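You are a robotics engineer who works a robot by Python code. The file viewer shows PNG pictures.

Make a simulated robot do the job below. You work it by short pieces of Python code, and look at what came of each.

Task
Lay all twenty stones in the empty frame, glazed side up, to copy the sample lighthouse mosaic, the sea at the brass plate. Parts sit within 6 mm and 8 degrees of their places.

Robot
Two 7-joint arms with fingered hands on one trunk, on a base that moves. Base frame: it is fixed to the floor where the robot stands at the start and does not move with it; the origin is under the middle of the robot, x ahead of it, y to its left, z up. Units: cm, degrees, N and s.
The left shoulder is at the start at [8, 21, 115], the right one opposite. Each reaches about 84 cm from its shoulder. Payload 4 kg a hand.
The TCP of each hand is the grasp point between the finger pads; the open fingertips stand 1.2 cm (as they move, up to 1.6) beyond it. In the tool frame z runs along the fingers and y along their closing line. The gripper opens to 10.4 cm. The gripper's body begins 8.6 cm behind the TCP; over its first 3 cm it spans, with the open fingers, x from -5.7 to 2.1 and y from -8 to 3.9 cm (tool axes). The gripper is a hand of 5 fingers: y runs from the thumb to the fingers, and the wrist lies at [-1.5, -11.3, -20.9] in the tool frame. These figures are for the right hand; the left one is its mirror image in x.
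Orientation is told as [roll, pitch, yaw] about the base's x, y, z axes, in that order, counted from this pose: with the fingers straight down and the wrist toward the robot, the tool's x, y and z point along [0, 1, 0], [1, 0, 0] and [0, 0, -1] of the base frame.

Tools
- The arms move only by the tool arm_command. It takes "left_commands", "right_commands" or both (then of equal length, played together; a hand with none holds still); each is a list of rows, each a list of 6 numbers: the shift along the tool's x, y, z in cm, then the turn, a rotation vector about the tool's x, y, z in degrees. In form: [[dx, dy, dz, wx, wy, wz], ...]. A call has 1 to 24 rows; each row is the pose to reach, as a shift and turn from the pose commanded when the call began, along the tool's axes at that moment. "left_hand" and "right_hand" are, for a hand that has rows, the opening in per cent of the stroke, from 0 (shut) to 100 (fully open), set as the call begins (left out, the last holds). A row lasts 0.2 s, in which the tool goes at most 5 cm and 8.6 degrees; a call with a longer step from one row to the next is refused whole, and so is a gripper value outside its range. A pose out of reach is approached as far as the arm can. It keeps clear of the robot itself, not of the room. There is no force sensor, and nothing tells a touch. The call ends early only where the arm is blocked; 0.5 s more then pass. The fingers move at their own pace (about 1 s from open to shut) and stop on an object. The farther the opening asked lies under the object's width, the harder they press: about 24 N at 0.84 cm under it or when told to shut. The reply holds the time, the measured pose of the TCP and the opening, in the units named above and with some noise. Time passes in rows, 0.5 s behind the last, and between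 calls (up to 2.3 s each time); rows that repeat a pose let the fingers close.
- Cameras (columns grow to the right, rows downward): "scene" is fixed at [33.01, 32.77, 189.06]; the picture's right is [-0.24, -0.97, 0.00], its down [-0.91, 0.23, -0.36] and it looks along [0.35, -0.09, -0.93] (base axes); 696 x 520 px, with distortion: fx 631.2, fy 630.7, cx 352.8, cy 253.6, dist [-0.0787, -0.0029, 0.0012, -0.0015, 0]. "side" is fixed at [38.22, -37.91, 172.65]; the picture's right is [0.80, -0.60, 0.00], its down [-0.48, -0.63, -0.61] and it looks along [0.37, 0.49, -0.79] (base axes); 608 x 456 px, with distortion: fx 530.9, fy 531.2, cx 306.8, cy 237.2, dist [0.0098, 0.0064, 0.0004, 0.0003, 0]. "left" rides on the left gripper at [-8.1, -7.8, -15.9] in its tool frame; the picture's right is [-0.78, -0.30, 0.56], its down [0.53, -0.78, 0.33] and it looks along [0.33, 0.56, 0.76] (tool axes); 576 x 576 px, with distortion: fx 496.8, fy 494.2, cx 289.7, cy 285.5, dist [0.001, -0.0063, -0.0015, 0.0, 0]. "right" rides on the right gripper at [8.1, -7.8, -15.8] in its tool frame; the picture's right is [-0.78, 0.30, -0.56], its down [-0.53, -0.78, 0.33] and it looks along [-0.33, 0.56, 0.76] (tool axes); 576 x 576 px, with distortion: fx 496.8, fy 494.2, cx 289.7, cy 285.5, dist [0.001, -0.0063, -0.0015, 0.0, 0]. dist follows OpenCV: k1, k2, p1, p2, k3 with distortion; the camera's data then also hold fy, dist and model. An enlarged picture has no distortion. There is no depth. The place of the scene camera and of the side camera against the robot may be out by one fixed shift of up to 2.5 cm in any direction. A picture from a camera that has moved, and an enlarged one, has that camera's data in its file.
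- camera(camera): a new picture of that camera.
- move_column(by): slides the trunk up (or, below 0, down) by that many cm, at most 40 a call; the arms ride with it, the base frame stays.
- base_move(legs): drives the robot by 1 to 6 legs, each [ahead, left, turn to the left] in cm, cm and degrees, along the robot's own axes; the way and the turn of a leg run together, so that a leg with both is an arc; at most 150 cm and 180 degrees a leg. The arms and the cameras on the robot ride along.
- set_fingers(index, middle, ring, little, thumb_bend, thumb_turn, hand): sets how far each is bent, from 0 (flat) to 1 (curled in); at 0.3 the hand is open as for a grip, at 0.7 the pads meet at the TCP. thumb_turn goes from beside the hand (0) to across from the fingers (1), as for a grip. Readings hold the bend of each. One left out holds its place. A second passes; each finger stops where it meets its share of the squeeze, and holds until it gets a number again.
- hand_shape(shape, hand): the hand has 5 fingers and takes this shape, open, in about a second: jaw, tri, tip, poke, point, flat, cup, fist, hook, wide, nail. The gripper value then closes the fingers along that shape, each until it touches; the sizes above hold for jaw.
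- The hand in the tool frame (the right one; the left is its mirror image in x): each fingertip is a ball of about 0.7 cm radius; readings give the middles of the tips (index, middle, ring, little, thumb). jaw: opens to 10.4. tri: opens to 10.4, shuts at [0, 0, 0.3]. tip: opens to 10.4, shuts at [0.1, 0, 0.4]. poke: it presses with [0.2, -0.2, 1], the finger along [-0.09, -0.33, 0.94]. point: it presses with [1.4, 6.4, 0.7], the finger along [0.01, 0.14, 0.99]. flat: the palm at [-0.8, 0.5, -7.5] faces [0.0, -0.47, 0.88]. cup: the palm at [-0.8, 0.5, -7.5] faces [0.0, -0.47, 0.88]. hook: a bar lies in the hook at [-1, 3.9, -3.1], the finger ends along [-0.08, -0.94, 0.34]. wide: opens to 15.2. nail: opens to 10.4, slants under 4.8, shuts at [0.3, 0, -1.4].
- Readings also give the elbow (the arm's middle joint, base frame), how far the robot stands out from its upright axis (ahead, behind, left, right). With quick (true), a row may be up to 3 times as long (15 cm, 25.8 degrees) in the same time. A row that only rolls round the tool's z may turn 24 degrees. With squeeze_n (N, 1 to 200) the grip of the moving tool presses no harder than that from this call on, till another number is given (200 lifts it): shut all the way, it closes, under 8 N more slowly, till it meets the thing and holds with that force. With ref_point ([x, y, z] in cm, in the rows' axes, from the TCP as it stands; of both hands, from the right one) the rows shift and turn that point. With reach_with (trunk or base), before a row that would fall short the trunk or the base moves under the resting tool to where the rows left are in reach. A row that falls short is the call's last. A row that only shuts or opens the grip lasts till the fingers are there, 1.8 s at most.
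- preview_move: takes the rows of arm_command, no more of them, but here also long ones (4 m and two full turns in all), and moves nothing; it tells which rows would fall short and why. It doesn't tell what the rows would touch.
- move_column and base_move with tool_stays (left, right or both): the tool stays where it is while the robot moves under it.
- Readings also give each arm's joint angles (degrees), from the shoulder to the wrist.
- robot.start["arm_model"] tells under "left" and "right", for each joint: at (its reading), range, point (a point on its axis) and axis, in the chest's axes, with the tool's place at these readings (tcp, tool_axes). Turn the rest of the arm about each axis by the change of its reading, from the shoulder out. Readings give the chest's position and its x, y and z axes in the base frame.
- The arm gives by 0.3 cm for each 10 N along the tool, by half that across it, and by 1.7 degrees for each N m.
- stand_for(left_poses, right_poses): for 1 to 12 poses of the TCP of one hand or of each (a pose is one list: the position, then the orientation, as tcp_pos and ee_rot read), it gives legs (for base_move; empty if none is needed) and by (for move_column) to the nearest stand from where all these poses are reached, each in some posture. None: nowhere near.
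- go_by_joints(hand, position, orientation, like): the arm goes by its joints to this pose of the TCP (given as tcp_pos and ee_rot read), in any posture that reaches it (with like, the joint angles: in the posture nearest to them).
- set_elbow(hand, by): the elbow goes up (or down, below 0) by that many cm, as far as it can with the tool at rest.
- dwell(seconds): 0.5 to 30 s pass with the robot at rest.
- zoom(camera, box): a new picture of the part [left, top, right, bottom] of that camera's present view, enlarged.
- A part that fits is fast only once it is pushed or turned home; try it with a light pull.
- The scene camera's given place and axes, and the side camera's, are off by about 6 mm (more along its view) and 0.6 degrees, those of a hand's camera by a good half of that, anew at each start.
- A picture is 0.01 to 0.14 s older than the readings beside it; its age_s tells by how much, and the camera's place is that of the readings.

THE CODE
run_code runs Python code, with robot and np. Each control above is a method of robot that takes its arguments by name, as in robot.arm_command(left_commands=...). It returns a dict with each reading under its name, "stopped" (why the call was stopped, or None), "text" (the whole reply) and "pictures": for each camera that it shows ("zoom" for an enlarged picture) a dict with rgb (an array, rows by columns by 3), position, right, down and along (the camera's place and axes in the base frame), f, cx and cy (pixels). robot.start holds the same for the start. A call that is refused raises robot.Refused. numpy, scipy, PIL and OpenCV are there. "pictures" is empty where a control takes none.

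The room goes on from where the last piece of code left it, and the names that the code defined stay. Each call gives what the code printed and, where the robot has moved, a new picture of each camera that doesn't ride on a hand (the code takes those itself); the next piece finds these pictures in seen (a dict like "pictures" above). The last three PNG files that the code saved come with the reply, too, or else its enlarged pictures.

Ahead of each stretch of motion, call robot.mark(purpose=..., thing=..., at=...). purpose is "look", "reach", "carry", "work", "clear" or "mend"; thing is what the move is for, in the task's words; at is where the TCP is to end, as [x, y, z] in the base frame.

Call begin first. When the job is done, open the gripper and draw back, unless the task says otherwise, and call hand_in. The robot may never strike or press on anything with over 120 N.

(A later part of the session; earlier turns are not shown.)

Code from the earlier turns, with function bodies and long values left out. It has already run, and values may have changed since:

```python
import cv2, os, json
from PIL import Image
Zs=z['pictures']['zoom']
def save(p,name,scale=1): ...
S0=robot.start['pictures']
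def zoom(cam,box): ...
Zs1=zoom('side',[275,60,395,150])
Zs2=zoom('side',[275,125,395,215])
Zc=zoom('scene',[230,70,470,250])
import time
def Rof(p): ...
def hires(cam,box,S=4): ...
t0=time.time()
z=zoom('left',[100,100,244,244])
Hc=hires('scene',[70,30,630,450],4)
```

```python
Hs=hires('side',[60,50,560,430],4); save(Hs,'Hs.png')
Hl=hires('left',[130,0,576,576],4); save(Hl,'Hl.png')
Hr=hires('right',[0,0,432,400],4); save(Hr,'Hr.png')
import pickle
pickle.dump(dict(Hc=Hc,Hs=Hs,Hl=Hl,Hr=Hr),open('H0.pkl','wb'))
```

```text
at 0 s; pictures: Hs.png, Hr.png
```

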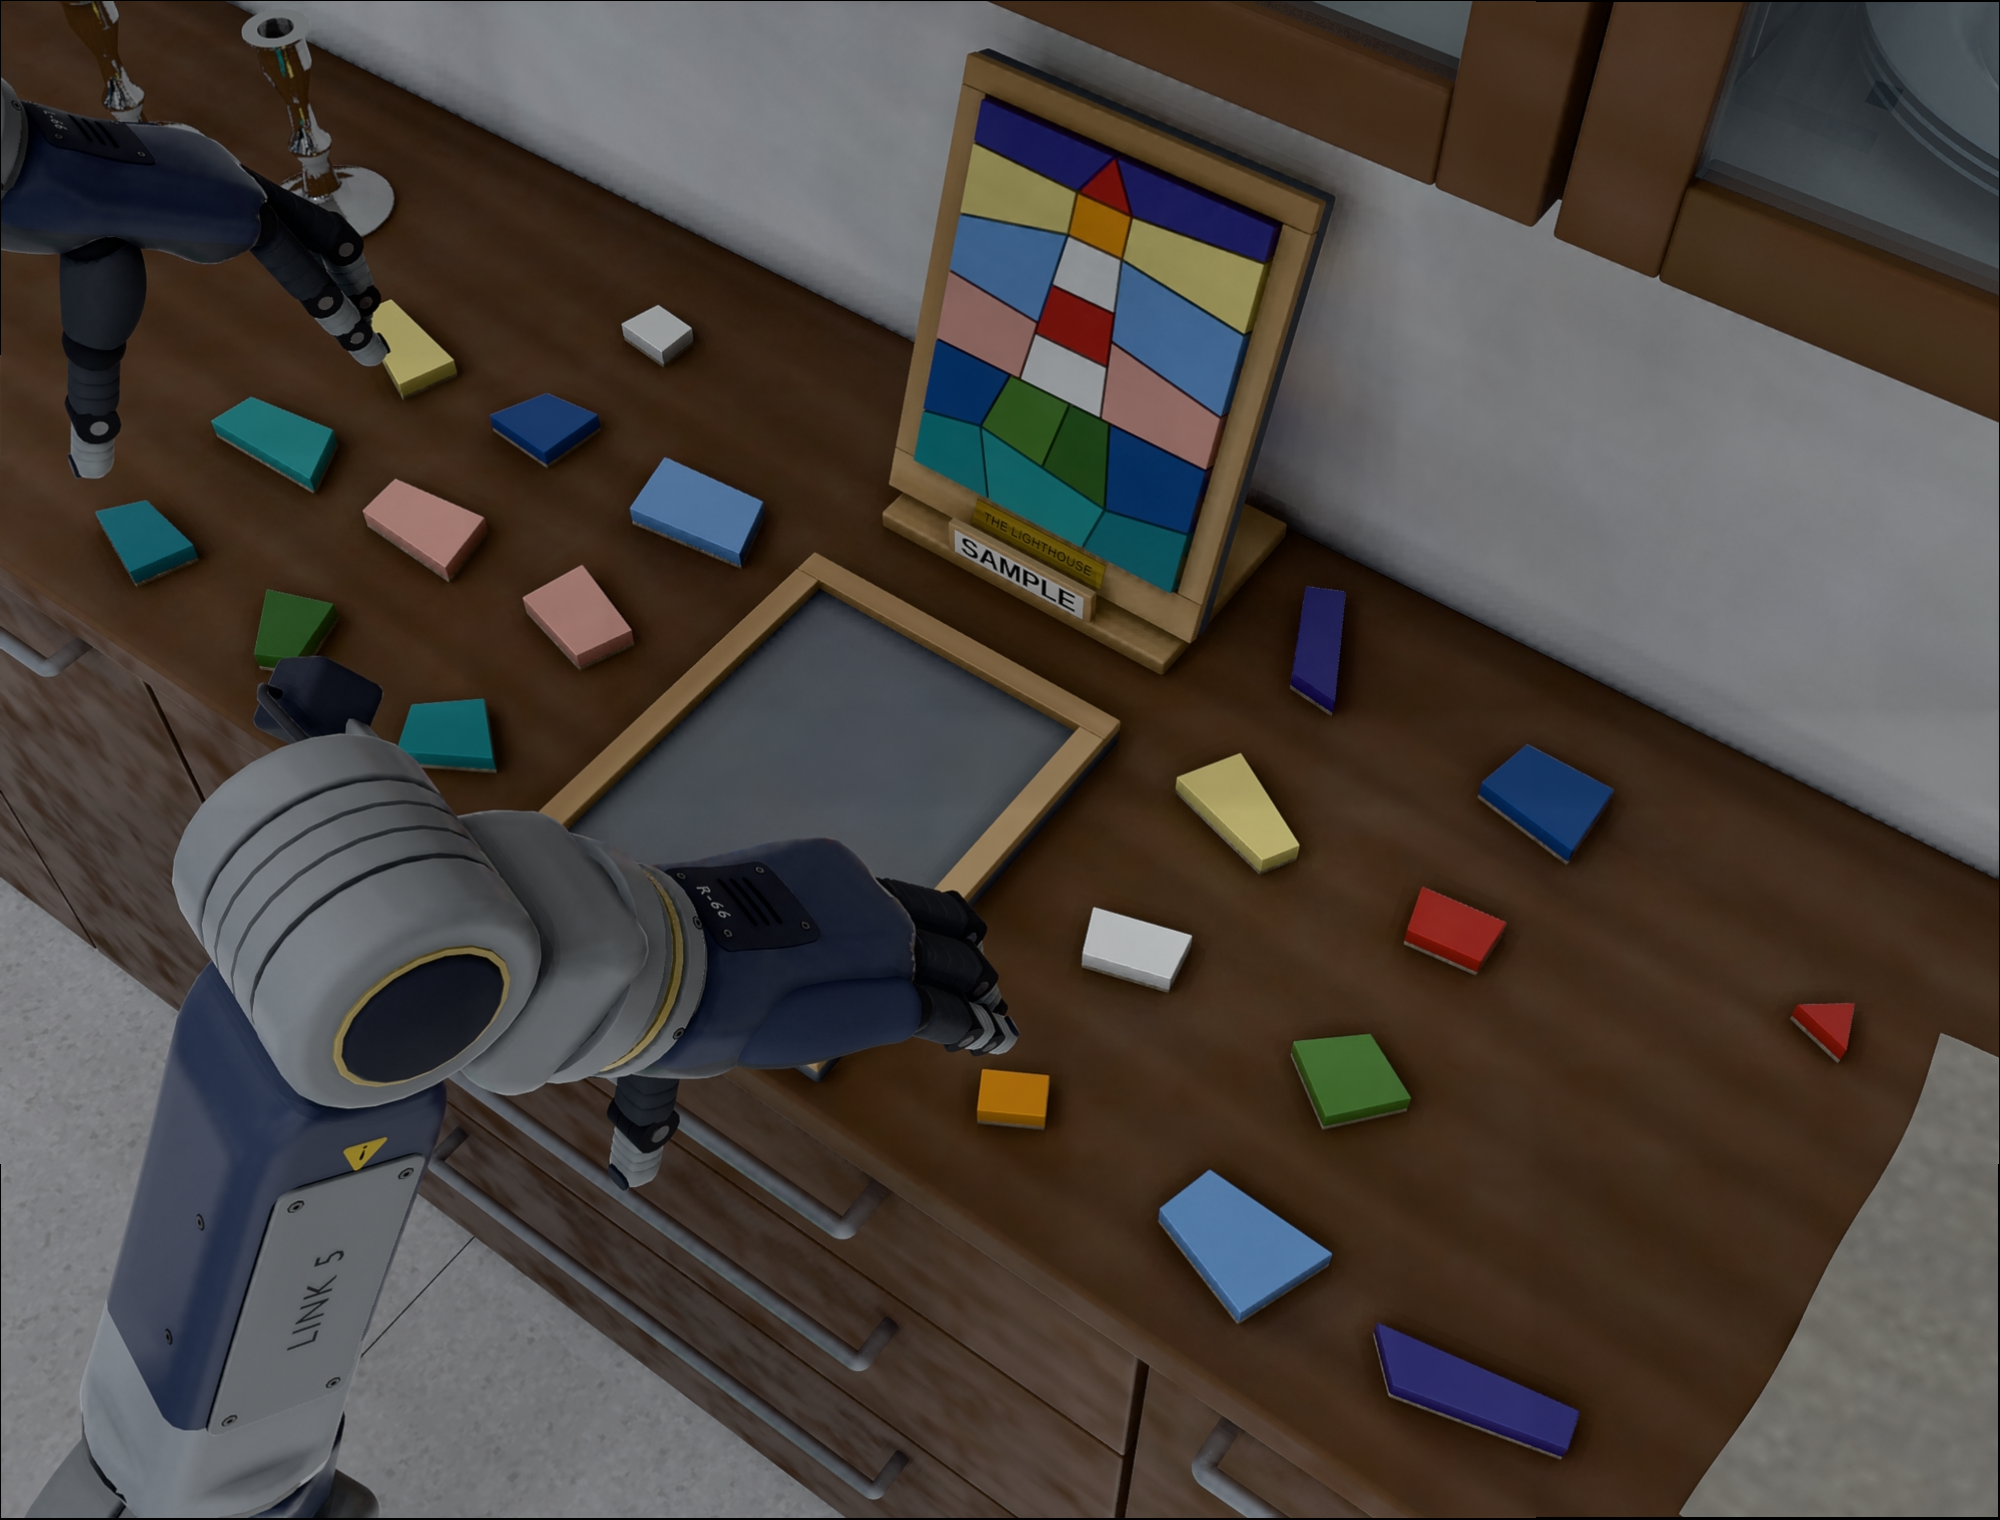

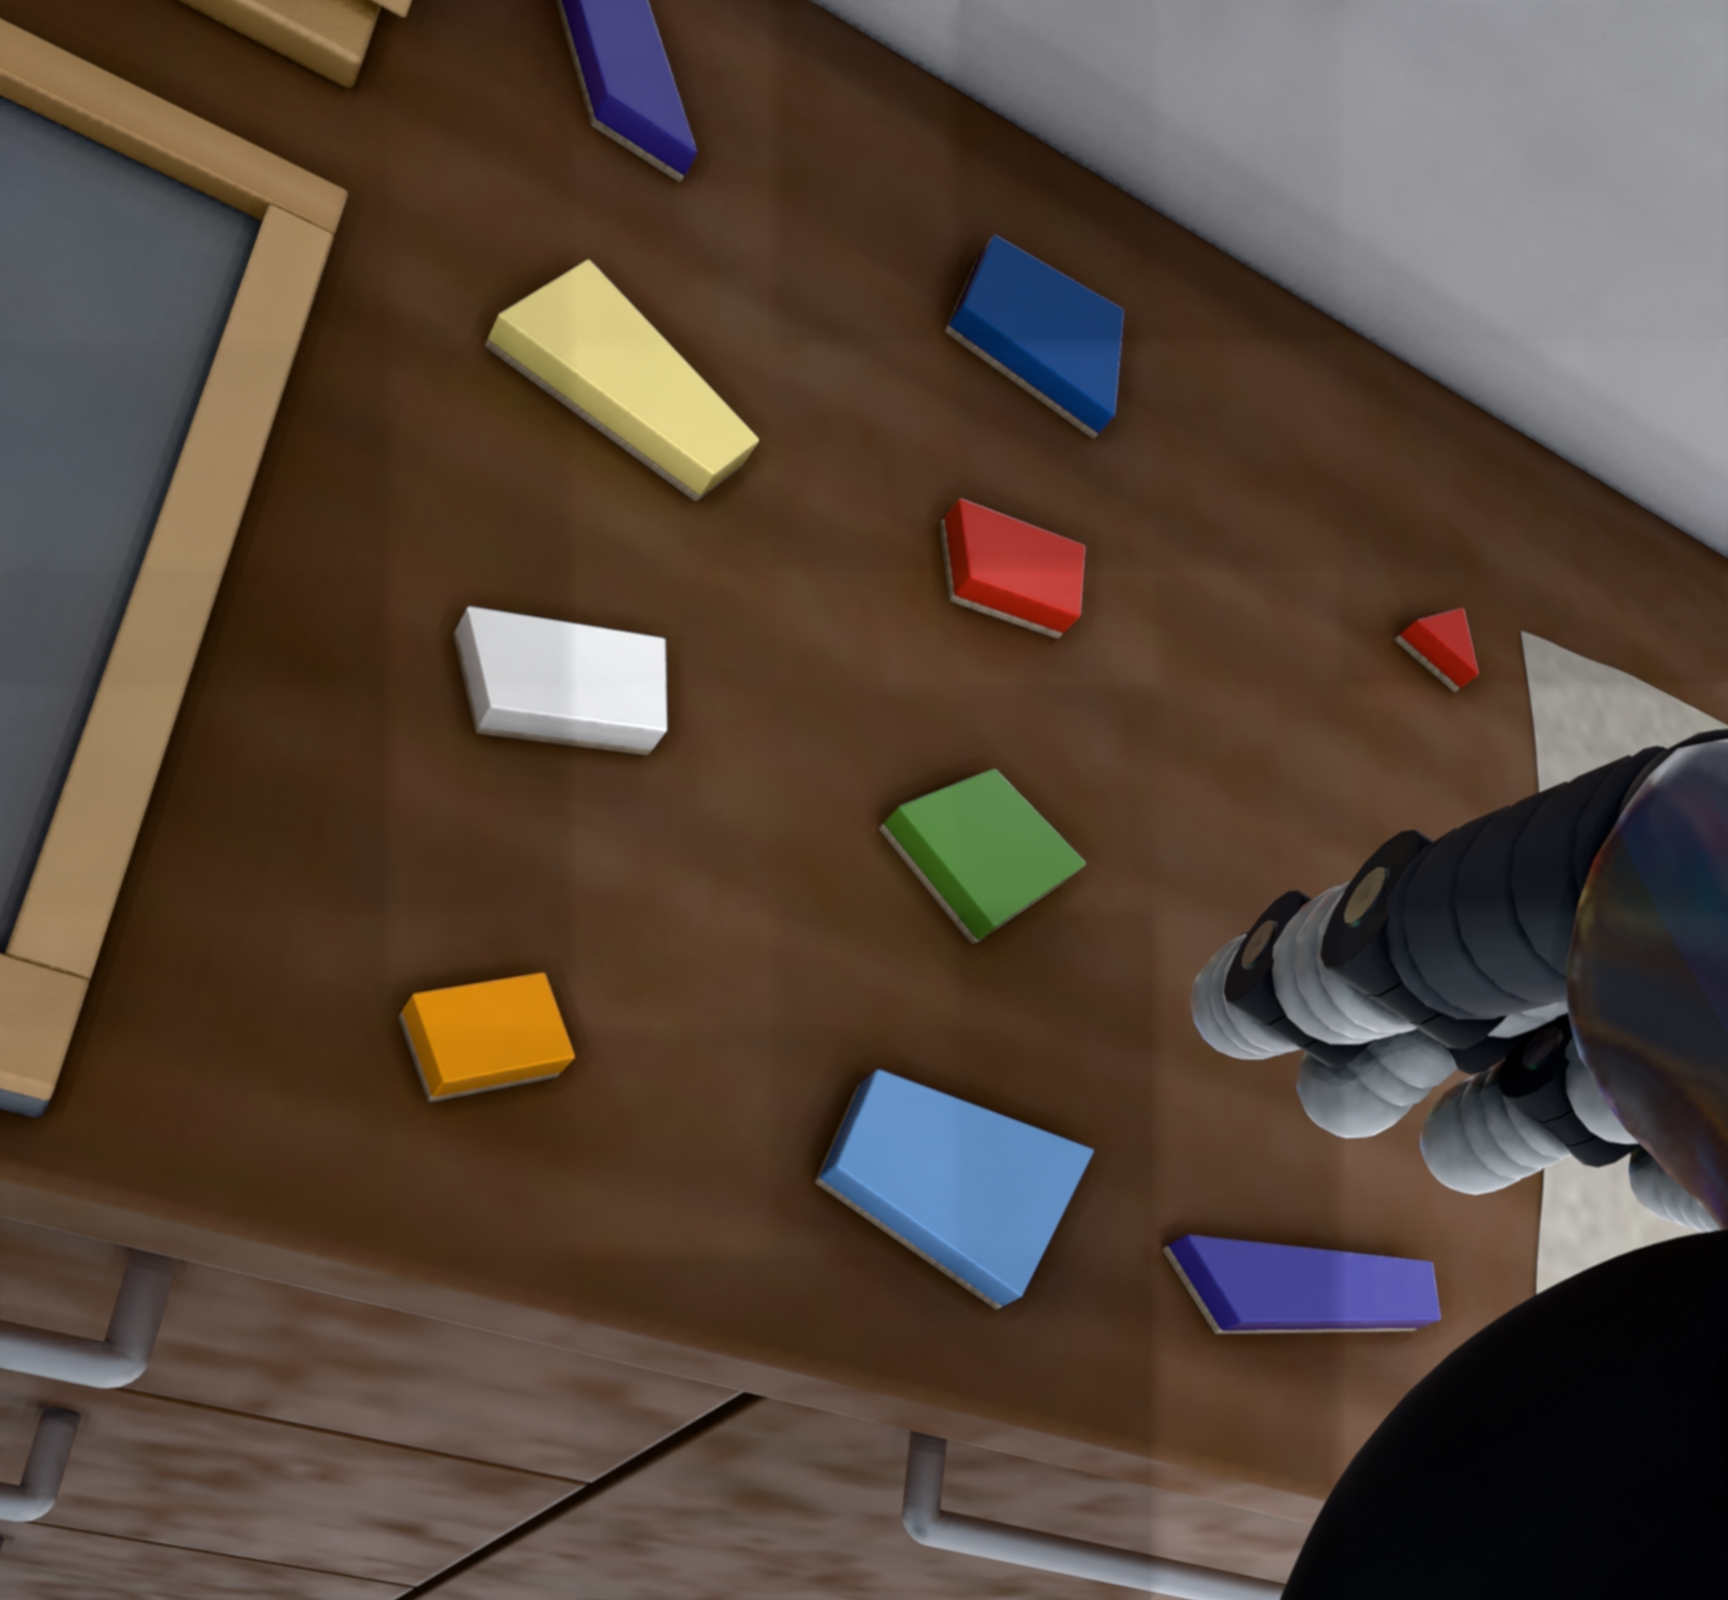

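View /workdir/runs/start0/Hl.png

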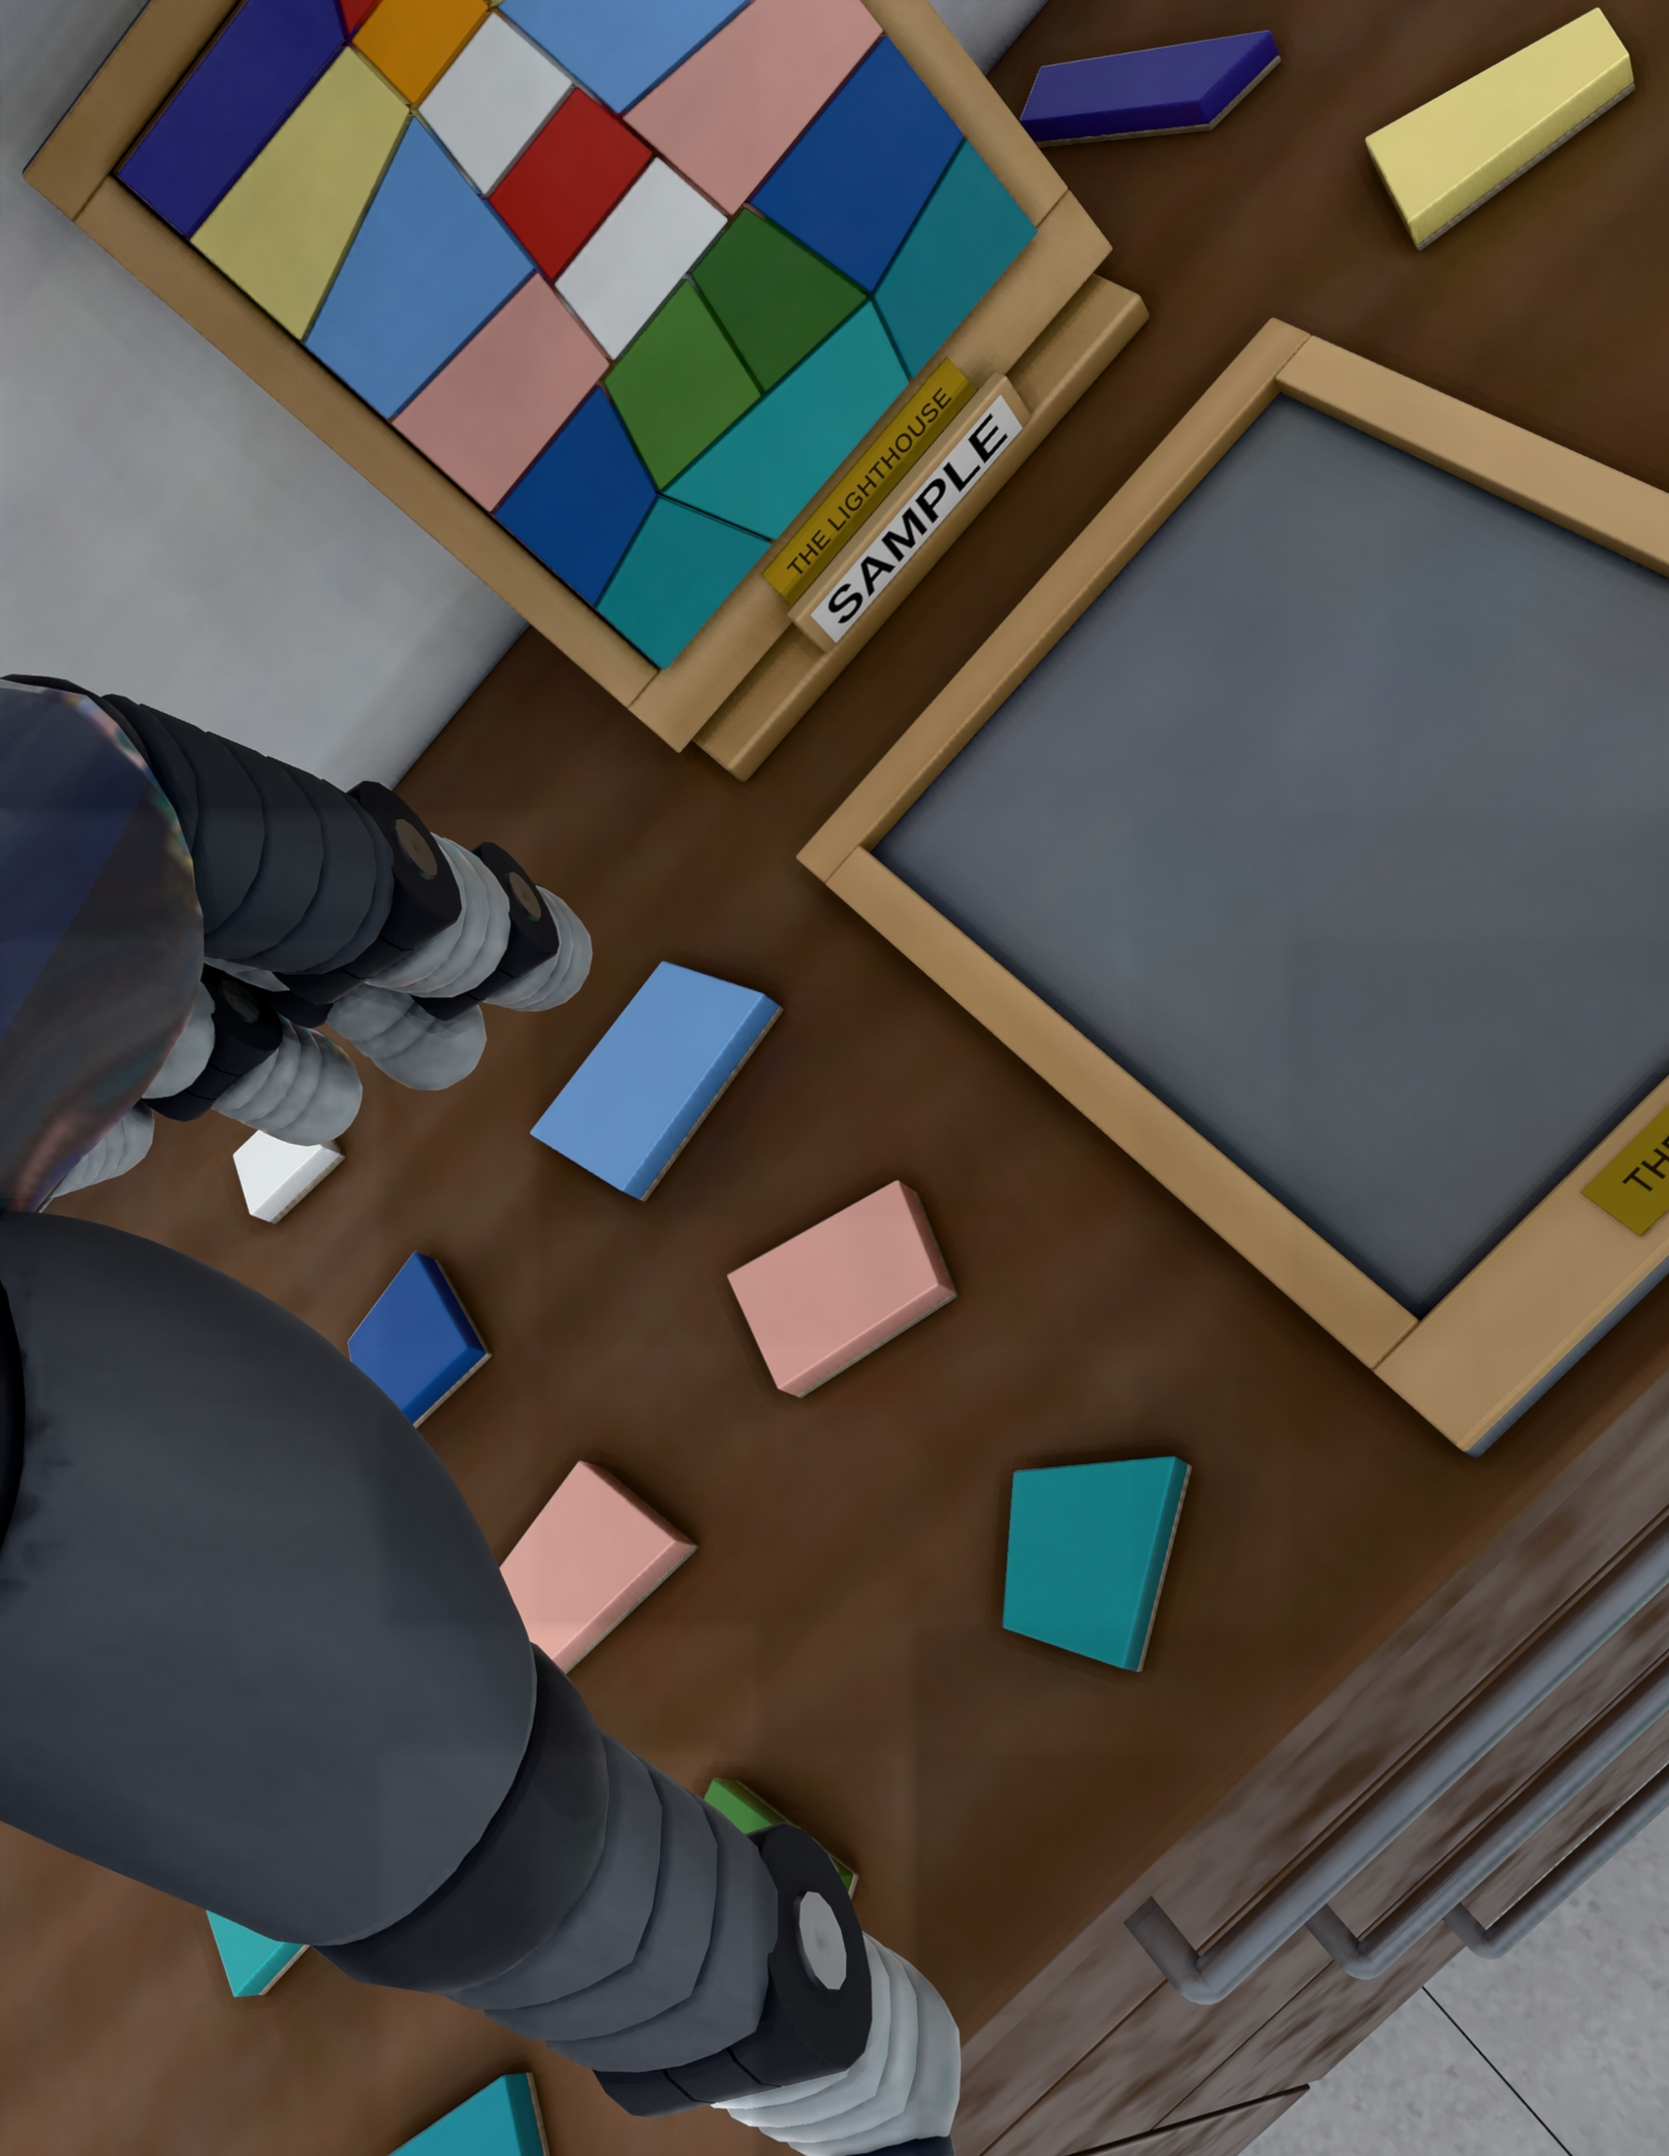

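```python
from scipy.optimize import least_squares
from scipy.spatial.transform import Rotation as Rot
N=None
obs={
'purA':dict(c=[(1137,264),(1273,338),(1223,362),(1116,297)],s=[(1345,590),(1333,698),(1292,675),(1306,587)],l=[(1054,68),(1286,31),(1216,100),(1034,121)],r=[N,(696,150),(606,93),N]),
'yelR':dict(c=[(1302,450),(1437,448),(1440,489),(1306,519)],s=[(1241,754),(1298,846),(1263,858),(1177,777)],r=[(589,260),(758,439),(714,478),(499,315)],l=[(1384,142),(1619,8),(1650,53),(1429,224)]),
'bluR':dict(c=[(1401,201),(1486,158),(1538,226),(1426,260)],s=[(1528,745),(1613,790),(1569,846),(1481,784)],r=[(995,236),(1124,311),(1115,415),(965,306)]),
'redQ':dict(c=[(1527,369),(1596,319),(1628,358),(1566,399)],s=[(1423,888),(1505,922),(1479,959),(1406,927)],r=[(961,499),(1085,546),(1081,614),(969,576)]),
'redT':dict(c=[(1787,98),(1827,128),(1770,142)],s=[(1854,1003),(1841,1044),(1797,1005)],r=[(1464,608),(1478,672),(1417,620)]),
'whiB':dict(c=[(1503,588),(1543,626),(1481,687),(1434,659)],s=[(1191,935),(1171,977),(1083,953),(1094,908)],r=[(665,638),(667,729),(490,707),(468,607)]),
'grnL':dict(c=[(1670,485),(1749,484),(1742,558),(1654,553)],s=[(1371,1035),(1409,1098),(1324,1114),(1293,1041)],r=[(996,769),(1086,863),(994,925),(900,807)]),
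'oran':dict(c=[(1611,776),(1653,796),(1622,848),(1580,829)],s=[(1049,1073),(1047,1115),(978,1112),(982,1069)],r=[(545,973),(574,1055),(443,1080),(413,994)]),
'skyR':dict(c=[(1759,679),(1879,618),(1908,714),(1782,736)],s=[(1210,1170),(1331,1253),(1240,1309),(1160,1210)],r=[(877,1070),(1093,1150),(1022,1295),(836,1163)]),
'purB':dict(c=[(2085,500),(2111,522),(2011,625),(1954,614)],s=[(1578,1413),(1566,1446),(1391,1383),(1378,1324)],r=[(1433,1262),(1440,1319),(1241,1321),(1188,1235)]),
'whiS':dict(c=[(310,789),(375,764),(396,808),(325,839)],s=[(658,306),(692,329),(660,347),(622,326)],l=[(236,1170),N,N,(254,1229)]),
'skyL':dict(c=[(590,864),(720,780),(791,831),(659,925)],s=[(665,458),(762,502),(741,548),(631,510)],l=[(538,1147),(671,974),(774,1006),(633,1206)]),
'bluL':dict(c=[(402,966),(473,919),(505,1000),(406,1043)],s=[(546,393),(597,412),(545,448),(491,415)],l=[(353,1359),(421,1268),(472,1362),N]),
'yelL':dict(c=[(110,1112),(277,1064),(286,1143),(114,1160)],s=[(390,300),(453,358),(402,381),N]),
'pnkA':dict(c=[(463,1189),(586,1100),(648,1165),(500,1240)],s=[(396,479),(484,518),(446,561),(364,511)],l=[N,(587,1480),(686,1562),N]),
'pnkB':dict(c=[(723,1009),N,N,(743,1089)],s=[(582,566),(631,627),(578,652),(524,602)],l=[(737,1292),(910,1196),(952,1298),(789,1406)]),
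'teaM':dict(c=[(208,1338),(330,1245),(409,1294),(229,1397)],s=[(250,397),(333,431),(313,474),(212,421)]),
'grnD':dict(c=[(647,1313),(717,1377),(687,1425),(582,1388)],s=[(334,603),N,(255,654),(267,590)]),
'teaA':dict(c=[(337,1519),(456,1467),(465,1556),(327,1583)],s=[(147,501),(193,542),(134,569),(96,510)]),
'teaB':dict(s=[(485,699),(493,757),N,(412,704)],l=[(1028,1491),(1191,1475),(1140,1690),(1016,1647)]),
'frame':dict(c=[(838,750),(1221,541),(1525,979),(1127,1217)],s=[(815,553),(1119,722),N,N],l=[(808,868),(1289,322),N,(1484,1467)],r=[N,(346,192),N,N]),
}
HH=dict(c=Hc,s=Hs,l=Hl,r=Hr); sc=dict(c=2240/2212,s=1,l=1784/1691,r=1)
def camc(p,d):
    q=dict(p); R=Rot.from_rotvec(np.radians(d[3:6])).as_matrix()
    q['position']=np.array(p['position'])+d[:3]
    for a in('right','down','along'): q[a]=R@np.array(p[a])
    return q
def orth(R):
    u,s,vt=np.linalg.svd(R); return u@vt
def proj(p,X):
    X=np.atleast_2d(X); c=(X-p['position'])@Rof(p).T
    return np.c_[p['f']*c[:,0]/c[:,2]+p['cx'],p['f']*c[:,1]/c[:,2]+p['cy']]
def ray(p,uv):
    uv=np.atleast_2d(uv).astype(float)
    return np.c_[(uv[:,0]-p['cx'])/p['f'],(uv[:,1]-p['cy'])/p['f'],np.ones(len(uv))]@Rof(p)
def onz(p,uv,z):
    d=ray(p,uv); t=(z-p['position'][2])/d[:,2]
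    return p['position']+d*t[:,None]
pts=[];O=[]
for n,o in obs.items():
    k=len(next(iter(o.values())))
    for i in range(k):
        pts.append((n,i))
        for c,l in o.items():
            if l[i] is not None: O.append((len(pts)-1,c,np.array(l[i])*sc[c]))
# triangulate with l/r only
def tri(ps,uvs):
    A=np.zeros((3,3));b=np.zeros(3)
    for p,uv in zip(ps,uvs):
        d=ray(p,uv)[0];d/=np.linalg.norm(d);M=np.eye(3)-np.outer(d,d);A+=M;b+=M@p['position']
    return np.linalg.solve(A,b)
for n,i in [('yelR',0),('yelR',1),('yelR',3),('purA',1),('frame',1)]:
    print(n,i,tri([Hl,Hr],[np.array(obs[n]['l'][i])*sc['l'],obs[n]['r'][i]]).round(2),tri([Hc,Hs],[np.array(obs[n]['c'][i])*sc['c'],obs[n]['s'][i]]).round(2))
z0=85
X0=np.array([onz(HH[[o for o in O if o[0]==j][0][1]],[o for o in O if o[0]==j][0][2],z0)[0,:2] for j in range(len(pts))])
cams='cslr'
def res(x):
    d={c:x[6*i:6*i+6] for i,c in enumerate(cams)}; sh=x[24:27]; zs,zf=x[27:29]; X=x[29:].reshape(-1,2)
    P={c:camc(HH[c],d[c]+(np.r_[sh,0,0,0] if c in 'cs' else 0)) for c in cams}
    Z=np.array([zf if n=='frame' else zs for n,i in pts]); X3=np.c_[X,Z]
    r=[]
    for c in cams:
        oo=[o for o in O if o[1]==c]
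        r.append(((proj(P[c],X3[[o[0] for o in oo]])-np.array([o[2] for o in oo]))/1.5).ravel())
    for c in cams:
        s=1 if c in 'cs' else 0.55
        r.append(d[c][:3]/(0.5*s)); r.append(d[c][3:]/(0.45*s))
    r.append(sh/1.5)
    return np.concatenate(r)
sol=least_squares(res,np.r_[np.zeros(27),z0,z0,X0.ravel()],loss='soft_l1')
x=sol.x
print(x[:24].reshape(4,6).round(2),x[24:29].round(2),np.sqrt(np.mean(res(x)[:-27]**2))*1.5)
cov=np.linalg.inv(sol.jac.T@sol.jac); print(np.sqrt(np.diag(cov))[24:33].round(2))
X=x[29:].reshape(-1,2)
ST={n:np.array([X[j] for j,(m,i) in enumerate(pts) if m==n]) for n in obs}
for n,v in ST.items(): print(n,v.mean(0).round(1),np.linalg.norm(v-np.roll(v,-1,0),axis=1).round(2))
```

```text
yelR 0 [91.07  9.31 82.4 ] [90.97  8.9  84.19]
yelR 1 [89.13  3.12 82.89] [89.35  2.61 84.31]
yelR 3 [87.27 10.06 82.51] [87.25  9.74 84.25]
purA 1 [97.28  9.03 82.58] [97.26  8.65 84.45]
frame 1 [87.26 14.48 82.73] [86.81 14.07 84.84]
[[-0.49 -0.13  0.35  0.69  0.35  0.17]
 [ 0.54  0.1  -0.37 -0.25 -0.01  0.19]
 [ 0.51  0.06 -0.51  0.04 -0.16  0.  ]
 [-0.57 -0.05  0.54  0.01  0.02 -0.17]] [ 0.16 -0.32 -0.1  81.77 82.32] 1.1337680399086536
[0.78 0.46 0.81 0.75 0.75 0.83 0.28 0.79 0.27]
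purA [100.8  12.9] [8.16 2.83 6.6  2.2 ]
yelR [89.6  6.4] [6.57 2.18 6.75 3.85]
bluR [103.3  -2.4] [5.11 4.83 5.92 3.82]
redQ [93.3 -5.4] [4.49 2.72 3.96 2.68]
redT [104.3 -20.5] [2.71 3.   2.88]
whiB [79.7  3.4] [2.76 4.59 2.78 5.16]
grnL [83.3 -8.5] [3.79 4.24 4.17 3.84]
oran [69.7  0.3] [2.16 3.21 2.16 3.21]
skyR [ 73.4 -11.5] [6.74 5.13 6.05 3.06]
purB [ 77.  -23.4] [1.72 7.71 2.81 9.24]
whiS [84.8 57.4] [3.2  2.57 3.56 2.8 ]
skyL [78.5 42.5] [7.14 4.27 7.56 4.61]
bluL [74.9 54.4] [3.84 4.23 4.84 3.69]
yelL [71.2 66.2] [7.54 3.68 7.6  2.21]
pnkA [64.9 51.3] [6.54 4.29 7.1  2.96]
pnkB [68.5 39.5] [5.97 3.34 5.62 3.94]
teaM [61.2 63.1] [6.34 4.19 8.56 2.82]
grnD [54.9 48.2] [4.24 2.37 4.85 4.14]
teaA [51.2 60.1] [5.23 3.68 5.79 2.66]
teaB [58.6 36.4] [4.22 5.28 3.28 3.9 ]
frame [72.2 20.9] [21.11 26.05 21.03 26.1 ]
at 0 s; pictures: none, as the robot has not moved
```

```python
d={c:x[6*i:6*i+6] for i,c in enumerate(cams)}
P={c:camc(HH[c],d[c]+(np.r_[x[24:27],0,0,0] if c in 'cs' else 0)) for c in cams}
def T(**k):
    cs=list(k); X=tri([P[c] for c in cs],[np.array(k[c])*sc[c] for c in cs])
    e=[np.linalg.norm(proj(P[c],X)[0]-np.array(k[c])*sc[c]) for c in cs]
    return X,np.round(e,1)
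sv={'BL':T(s=(915,459),l=(674,678),c=(789,586)),'BR':T(s=(1172,591),l=(1052,233),c=(1112,415)),'TL':T(s=(984,100),l=(119,177)),
'j1':T(s=(981,426),l=(668,499),c=(839,488)),'j2':T(s=(1104,509),l=(883,301),c=(1008,420)),'j3':T(s=(1069,236),l=(419,112)),'j4':T(s=(1126,260),l=(500,8)),'j5':T(s=(1077,194),l=(352,43)),
'j6':T(s=(1036,321),l=(544,274),c=(837,346)),'j7':T(s=(1114,341),l=(629,118),c=(923,283))}
for k,v in sv.items(): print(k,v[0].round(2),v[1])
A=np.array([v[0] for v in sv.values()]); c0=A.mean(0); n=np.linalg.svd(A-c0)[2][2]; print('n',n,((A-c0)@n).round(2))
print('w',np.linalg.norm(sv['BL'][0]-sv['BR'][0]),'h',np.linalg.norm(sv['BL'][0]-sv['TL'][0]))
print('frame',ST['frame'])
print('sample outer TL',T(s=(971,54),l=(23,173)),'base',T(s=(884,513),l=(750,783),c=(800,655)),T(s=(1163,663),l=(1159,303),c=(1150,470)))
print('cab gap', T(s=(1560,200),c=(0,0)) if 0 else '')
# stone bottom corners
print('bottoms',T(s=(1259,872),r=(697,499)),T(s=(1176,791),r=(487,343),l=(1438,252),c=(1309,531)),T(s=(1239,1322),r=(998,1308),c=(1908,725))) 
print('handles',T(c=(1575,1010),s=(880,1185),r=(150,1255)))
def rect(p,origin,ex,ey,xr,yr,ppc=40):
    xs=np.arange(xr[0],xr[1],1/ppc); ys=np.arange(yr[1],yr[0],-1/ppc)
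    G=origin+xs[None,:,None]*ex+ys[:,None,None]*ey
    uv=proj(p,G.reshape(-1,3)).reshape(len(ys),len(xs),2).astype(np.float32)
    return cv2.remap(p['rgb'],uv[...,0],uv[...,1],cv2.INTER_CUBIC)
ex=sv['BR'][0]-sv['BL'][0]; ex-=n*(ex@n); ex/=np.linalg.norm(ex); 
if n[2]<0:n=-n
ey=np.cross(n,ex); o=sv['BL'][0]-n*((sv['BL'][0]-c0)@n)
SP=(o,ex,ey,n); print(SP)
ims=[rect(P[c],o,ex,ey,(-2,20),(-2,23),40) for c in 'sl']
save(np.hstack(ims),'srect.png')
```

```text
BL [89.06 35.27 84.93] [0.6 1.3 0.5]
BR [94.28 18.36 84.98] [2.  2.1 1.3]
TL [ 95.63  37.39 105.44] [0.3 0.7]
j1 [91.34 31.92 88.85] [0.2 0.6 0.8]
j2 [93.54 23.52 87.73] [0.5 1.2 0. ]
j3 [ 96.06  30.54 100.81] [0.3 0.5]
j4 [ 97.28  27.31 100.72] [0.3 0.5]
j5 [ 96.64  30.74 103.12] [0.6 1.3]
j6 [94.08 30.63 95.9 ] [1.1 2.4 0.4]
j7 [95.9  26.32 96.57] [1.4 1.5 1.1]
n [-0.90415681 -0.28237142  0.32057268] [-0.1  -0.03 -0.06  0.04  0.07 -0.   -0.22  0.15  0.19 -0.03]
w 17.697409506016182 h 21.639876889902933
frame [[81.49908447 34.75655461]
 [87.74865474 14.58873587]
 [62.83096681  6.99223701]
 [56.55970136 27.06625698]]
sample outer TL (array([ 96.12367243,  39.19109129, 107.01620702]), array([0.5, 1. ])) base (array([87.02741235, 35.60428735, 81.26981488]), array([2.7, 9.4, 4.6])) (array([92.76779235, 16.82896305, 81.39218903]), array([1.4, 4.8, 1.5]))
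cab gap 
bottoms (array([88.16241688,  3.41075765, 80.59653573]), array([0.5, 0.9])) (array([88.06380012, 10.06011364, 80.61435627]), array([0.5, 1.3, 2.4, 1.5])) (array([ 71.02970389, -14.57101596,  80.76824207]), array([1.5, 6.2, 3.7]))
handles (array([63.35678791,  3.44635995, 74.44564385]), array([ 9.3,  6.2, 15.7]))
(array([88.96671377, 35.24153608, 84.95848107]), array([ 0.2987686 , -0.95432336,  0.00205887]), array([0.30534863, 0.09763859, 0.94722168]), array([-0.90415681, -0.28237142,  0.32057268]))
at 0 s; pictures: srect.png
```

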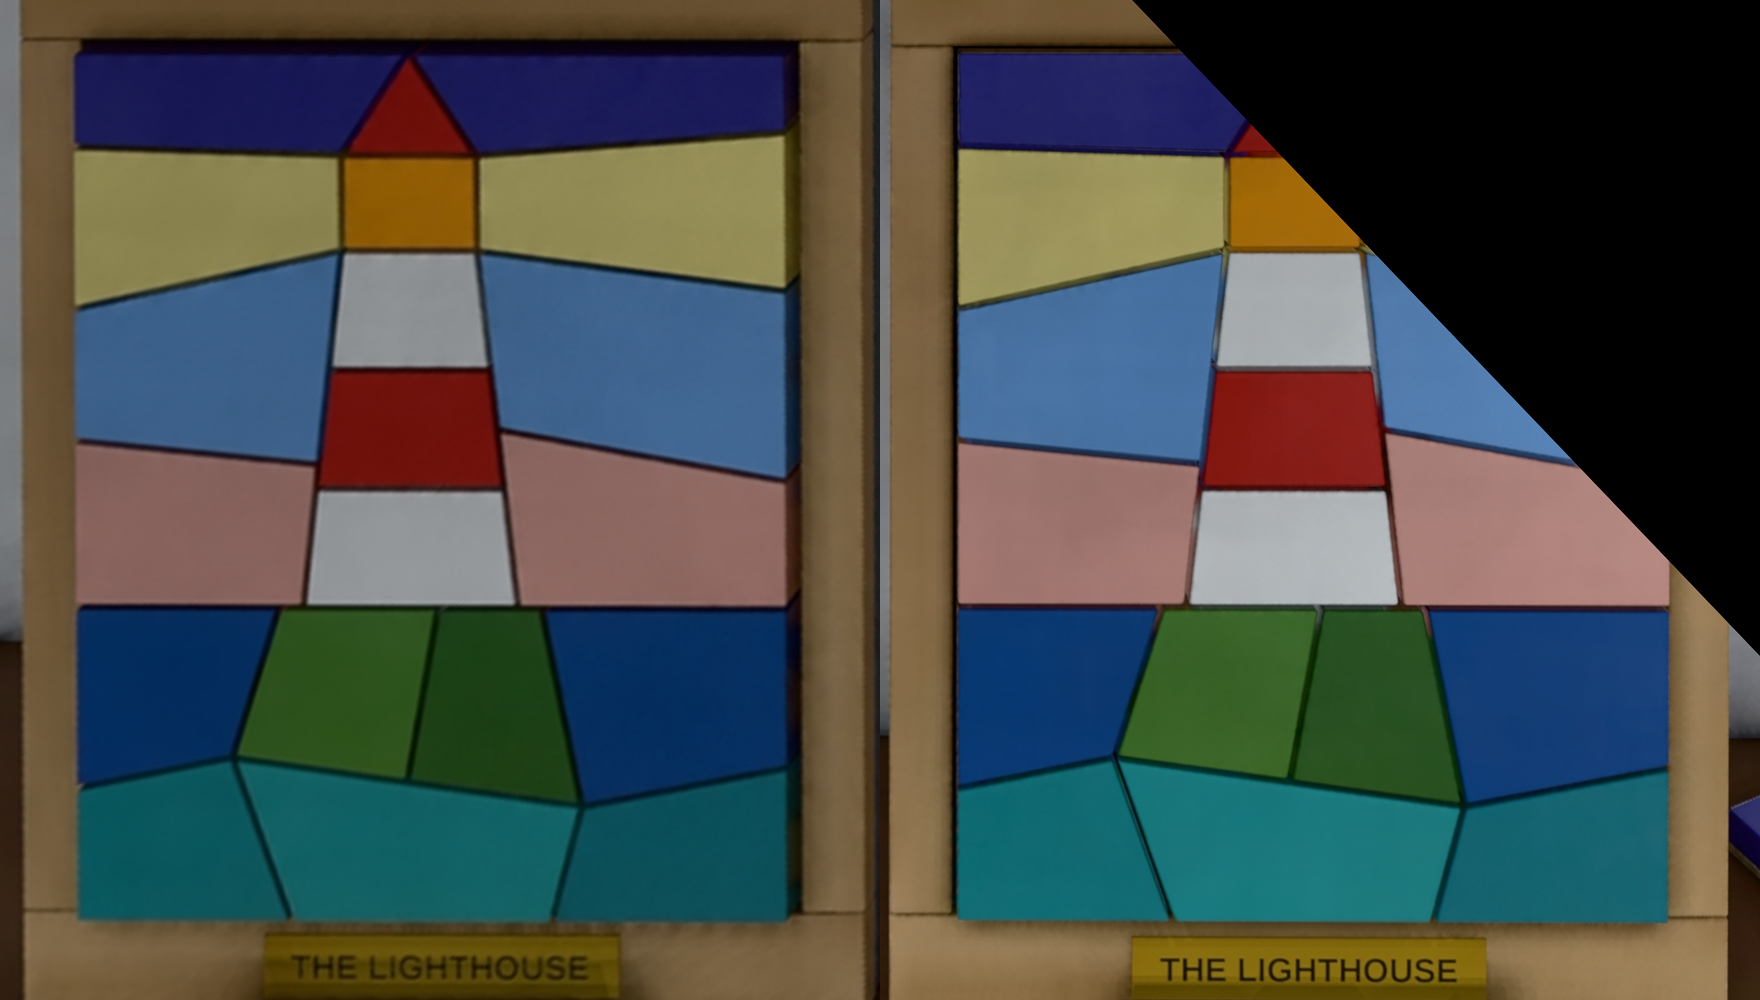

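```python
a=zoom('right',[105,50,201,146]); b=zoom('right',[0,215,96,311]); c=zoom('left',[330,195,426,291]); e=zoom('left',[380,370,476,466])
f_=zoom('left',[420,55,516,151]); g_=zoom('left',[470,310,566,406])
save(np.vstack([np.hstack([a['rgb'],b['rgb'],f_['rgb']]),np.hstack([c['rgb'],e['rgb'],g_['rgb']])]),'det.png')
```

```text
at 0 s; pictures: det.png
```

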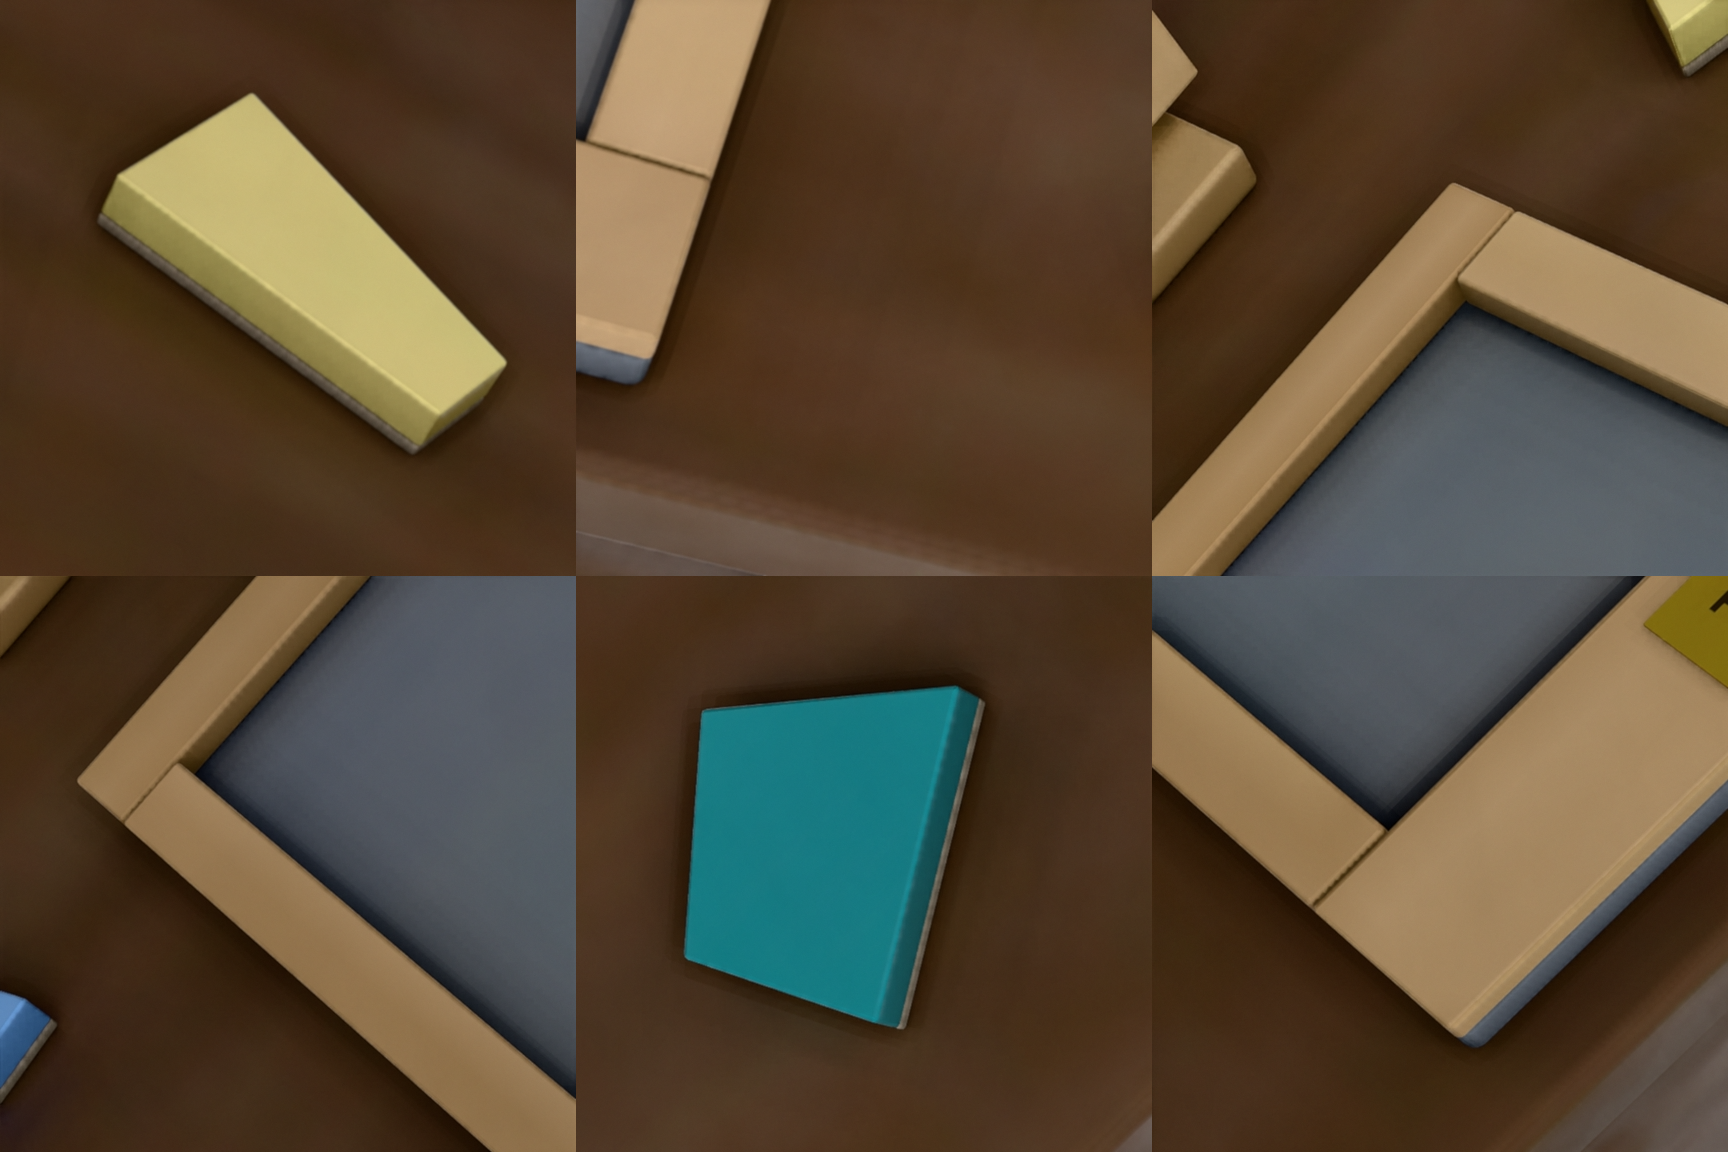

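```python
vp=dict(O00=(77,919),O10=(787,919),O11=(787,55),O01=(77,55),b1=(290,919),b2=(554,919),l1=(77,787),l2=(77,606),l3=(77,440),l4=(77,308),l5=(77,147),
r1=(787,767),r2=(787,606),r3=(787,480),r4=(787,291),r5=(787,132),ap=(410,55),g1=(235,758),g2=(409,779),g3=(582,805),h1=(277,606),h2=(439,606),h3=(543,606),
t0l=(305,606),t0r=(518,606),t1l=(317,489),t1r=(503,489),t2l=(330,369),t2r=(490,369),t3l=(342,250),t3r=(478,250),t4l=(342,154),t4r=(478,154),sl=(319,464),sr=(497,430))
V0={}
for k,(a,b) in vp.items():
    u=(a-432)/40; v=(487-b)/40
    if a==77:u-=0.07
    if a==787:u+=0.07
    if b==55:v+=0.07
    if b==919:v-=0.07
    V0[k]=np.array([u,v])
CELLS=dict(teaL='O00 b1 g1 l1',teaM='b1 b2 g3 g1',teaR='b2 O10 r1 g3',bluL='l1 g1 h1 l2',grnL='g1 g2 h2 h1',grnD='g2 g3 h3 h2',bluR='g3 r1 r2 h3',
pnkL='l2 t0l sl l3',pnkR='t0r r2 r3 sr',whiB='t0l t0r t1r t1l',redQ='t1l t1r t2r t2l',whiS='t2l t2r t3r t3l',skyL='l3 sl t3l l4',skyR='sr r3 r4 t3r',
oran='t3l t3r t4r t4l',yelL='l4 t3l t4l l5',yelR='t3r r4 r5 t4r',purL='l5 t4l ap O01',purR='t4r r5 O11 ap',redT='t4l t4r ap')
CELLS={k:v.split() for k,v in CELLS.items()}
def inset(Pg,g):
    E=np.roll(Pg,-1,0)-Pg; E/=np.linalg.norm(E,axis=1)[:,None]; Nn=np.c_[-E[:,1],E[:,0]]
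    Np=np.roll(Nn,1,0)
    return Pg+g*(Nn+Np)/(1+(Nn*Np).sum(1))[:,None]
def centroid(Pg):
    Q=np.roll(Pg,-1,0); cr=Pg[:,0]*Q[:,1]-Pg[:,1]*Q[:,0]
    return ((Pg+Q)*cr[:,None]).sum(0)/(3*cr.sum())
def R2(a): a=np.radians(a); return np.array([[np.cos(a),-np.sin(a)],[np.sin(a),np.cos(a)]])
def wrap(a): return (a+180)%360-180
def fit2(A,B):
    a=A-A.mean(0);b=B-B.mean(0)
    th=np.degrees(np.arctan2((a[:,0]*b[:,1]-a[:,1]*b[:,0]).sum(),(a*b).sum()))
    t=B.mean(0)-R2(th)@A.mean(0)
    return th,t,np.sqrt(((A@R2(th).T+t-B)**2).sum(1).mean())
fr=ST['frame']; FC=fr.mean(0); uu=(fr[1]-fr[0]+fr[2]-fr[3]); FTH=np.degrees(np.arctan2(uu[1],uu[0])); print(FC,FTH)
pose0={}
for n,S in ST.items():
    if n=='frame': continue
    Q=np.roll(S,-1,0)
    if (S[:,0]*Q[:,1]-S[:,1]*Q[:,0]).sum()<0: S=S[::-1]
    L=[]
    for c,vs in CELLS.items():
        if c[:3]!=n[:3] or len(vs)!=len(S): continue
        A=inset(np.array([V0[v] for v in vs]),0.07); A=A-centroid(A)
        for k in range(len(S)):
            th,t,e=fit2(A,np.roll(S,k,0)); L.append((round(e,3),c,round(wrap(th-FTH),1),t,th))
    L.sort(key=lambda a:a[0]); e,c,dth,t,th=L[0]
    pose0[c]=np.r_[t,th]
    print(n,'->',c,'err',e,'rot',dth,'uv',(R2(-FTH)@(t-FC)).round(1),'| next',L[1][:3])
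print(len(pose0))
```

```text
[72.15960185 20.85094612] -72.71700545249674
purA -> purL err 0.06 rot -64.0 uv [16.2 25. ] | next (np.float64(0.8), 'purL', np.float64(115.9))
yelR -> yelL err 0.036 rot -28.9 uv [18.7 12.5] | next (np.float64(0.556), 'yelR', np.float64(157.1))
bluR -> bluR err 0.058 rot 168.5 uv [31.5 22.7] | next (np.float64(0.656), 'bluR', np.float64(-11.5))
redQ -> redQ err 0.092 rot -173.1 uv [31.3 12.5] | next (np.float64(0.3), 'redQ', np.float64(6.9))
redT -> redT err 0.08 rot -19.3 uv [49.  18.4] | next (np.float64(0.153), 'redT', np.float64(-139.7))
whiB -> whiB err 0.034 rot -163.4 uv [18.9  2. ] | next (np.float64(0.306), 'whiB', np.float64(16.6))
grnL -> grnL err 0.056 rot -31.5 uv [31.3  1.9] | next (np.float64(0.303), 'grnL', np.float64(148.5))
oran -> oran err 0.057 rot -150.4 uv [18.9 -8.4] | next (np.float64(0.057), 'oran', np.float64(29.6))
skyR -> skyL err 0.058 rot -15.1 uv [31.5 -8.5] | next (np.float64(0.983), 'skyR', np.float64(-7.8))
purB -> purR err 0.062 rot 9.9 uv [43.5 -8.5] | next (np.float64(0.846), 'purR', np.float64(-170.0))
whiS -> whiS err 0.153 rot -6.6 uv [-31.2  22.9] | next (np.float64(0.272), 'whiS', np.float64(173.2))
skyL -> skyR err 0.091 rot -164.8 uv [-18.8  12.4] | next (np.float64(0.291), 'skyR', np.float64(15.2))
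bluL -> bluL err 0.099 rot 174.6 uv [-31.2  12.5] | next (np.float64(0.636), 'bluL', np.float64(-5.4))
yelL -> yelR err 0.087 rot -17.7 uv [-43.3  12.4] | next (np.float64(0.504), 'yelL', np.float64(156.2))
pnkA -> pnkR err 0.081 rot -173.3 uv [-31.1   2.1] | next (np.float64(0.579), 'pnkL', np.float64(-173.2))
pnkB -> pnkL err 0.044 rot -14.4 uv [-18.9   2.1] | next (np.float64(0.344), 'pnkL', np.float64(165.6))
teaM -> teaM err 0.066 rot -171.3 uv [-43.4   2. ] | next (np.float64(1.188), 'teaM', np.float64(8.7))
grnD -> grnD err 0.056 rot -151.4 uv [-31.4  -8.2] | next (np.float64(0.588), 'grnL', np.float64(124.1))
teaA -> teaR err 0.092 rot -19.2 uv [-43.6  -8.4] | next (np.float64(0.617), 'teaR', np.float64(160.9))
teaB -> teaL err 0.036 rot 31.3 uv [-18.8  -8.4] | next (np.float64(0.659), 'teaR', np.float64(36.5))
20
at 0 s; pictures: none, as the robot has not moved
```

```python
def touv(X): X=np.atleast_2d(X); return np.c_[(X[:,:2]-FC)@R2(FTH),X[:,2:]]
zt=80.6
print('edge',touv(onz(P['c'],np.array([(470,1655),(840,1437),(1900,797)])*sc['c'],zt)).round(1))
print('edge r',touv(onz(P['r'],[(0,1190),(1300,1495)],zt)).round(1))
print('wall',touv(onz(P['s'],[(400,85),(900,335),(1500,630),(1990,872)],zt)).round(1),touv(onz(P['r'],[(810,0),(1727,560)],zt)).round(1))
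print('robot',touv([[0,0,0]]))
for k,v in dict(TL=[96.12,39.19,107.0],bl=[87.03,35.6,81.3],br=[92.77,16.83,81.4]).items(): print(k,touv([v]).round(1))
zb=zoom('scene',[380,400,640,520]); zc=zoom('side',[230,0,608,170]); zd=zoom('scene',[200,0,420,165])
save(zb,'b1.png'); save(zc,'b2.png',1.5); save(zd,'b3.png')
print(zb['f'],zb['cx'],zb['cy'])
```

```text
edge [[-43.5 -14.3  80.6]
 [-25.9 -14.5  80.6]
 [ 31.1 -14.4  80.6]]
edge r [[ 10.2 -14.8  80.6]
 [ 43.7 -14.6  80.6]]
wall [[-64.3  32.5  80.6]
 [-19.1  32.3  80.6]
 [ 23.8  32.5  80.6]
 [ 52.4  32.6  80.6]] [[21.9 32.2 80.6]
 [66.3 32.  80.6]]
robot [[ -1.52849797 -75.0961636    0.        ]]
TL [[-10.4  28.3 107. ]]
bl [[-9.7 18.6 81.3]]
br [[10.  18.5 81.4]]
1626.3 -70.6 -205.4
at 0 s; pictures: b1.png, b2.png, b3.png
```

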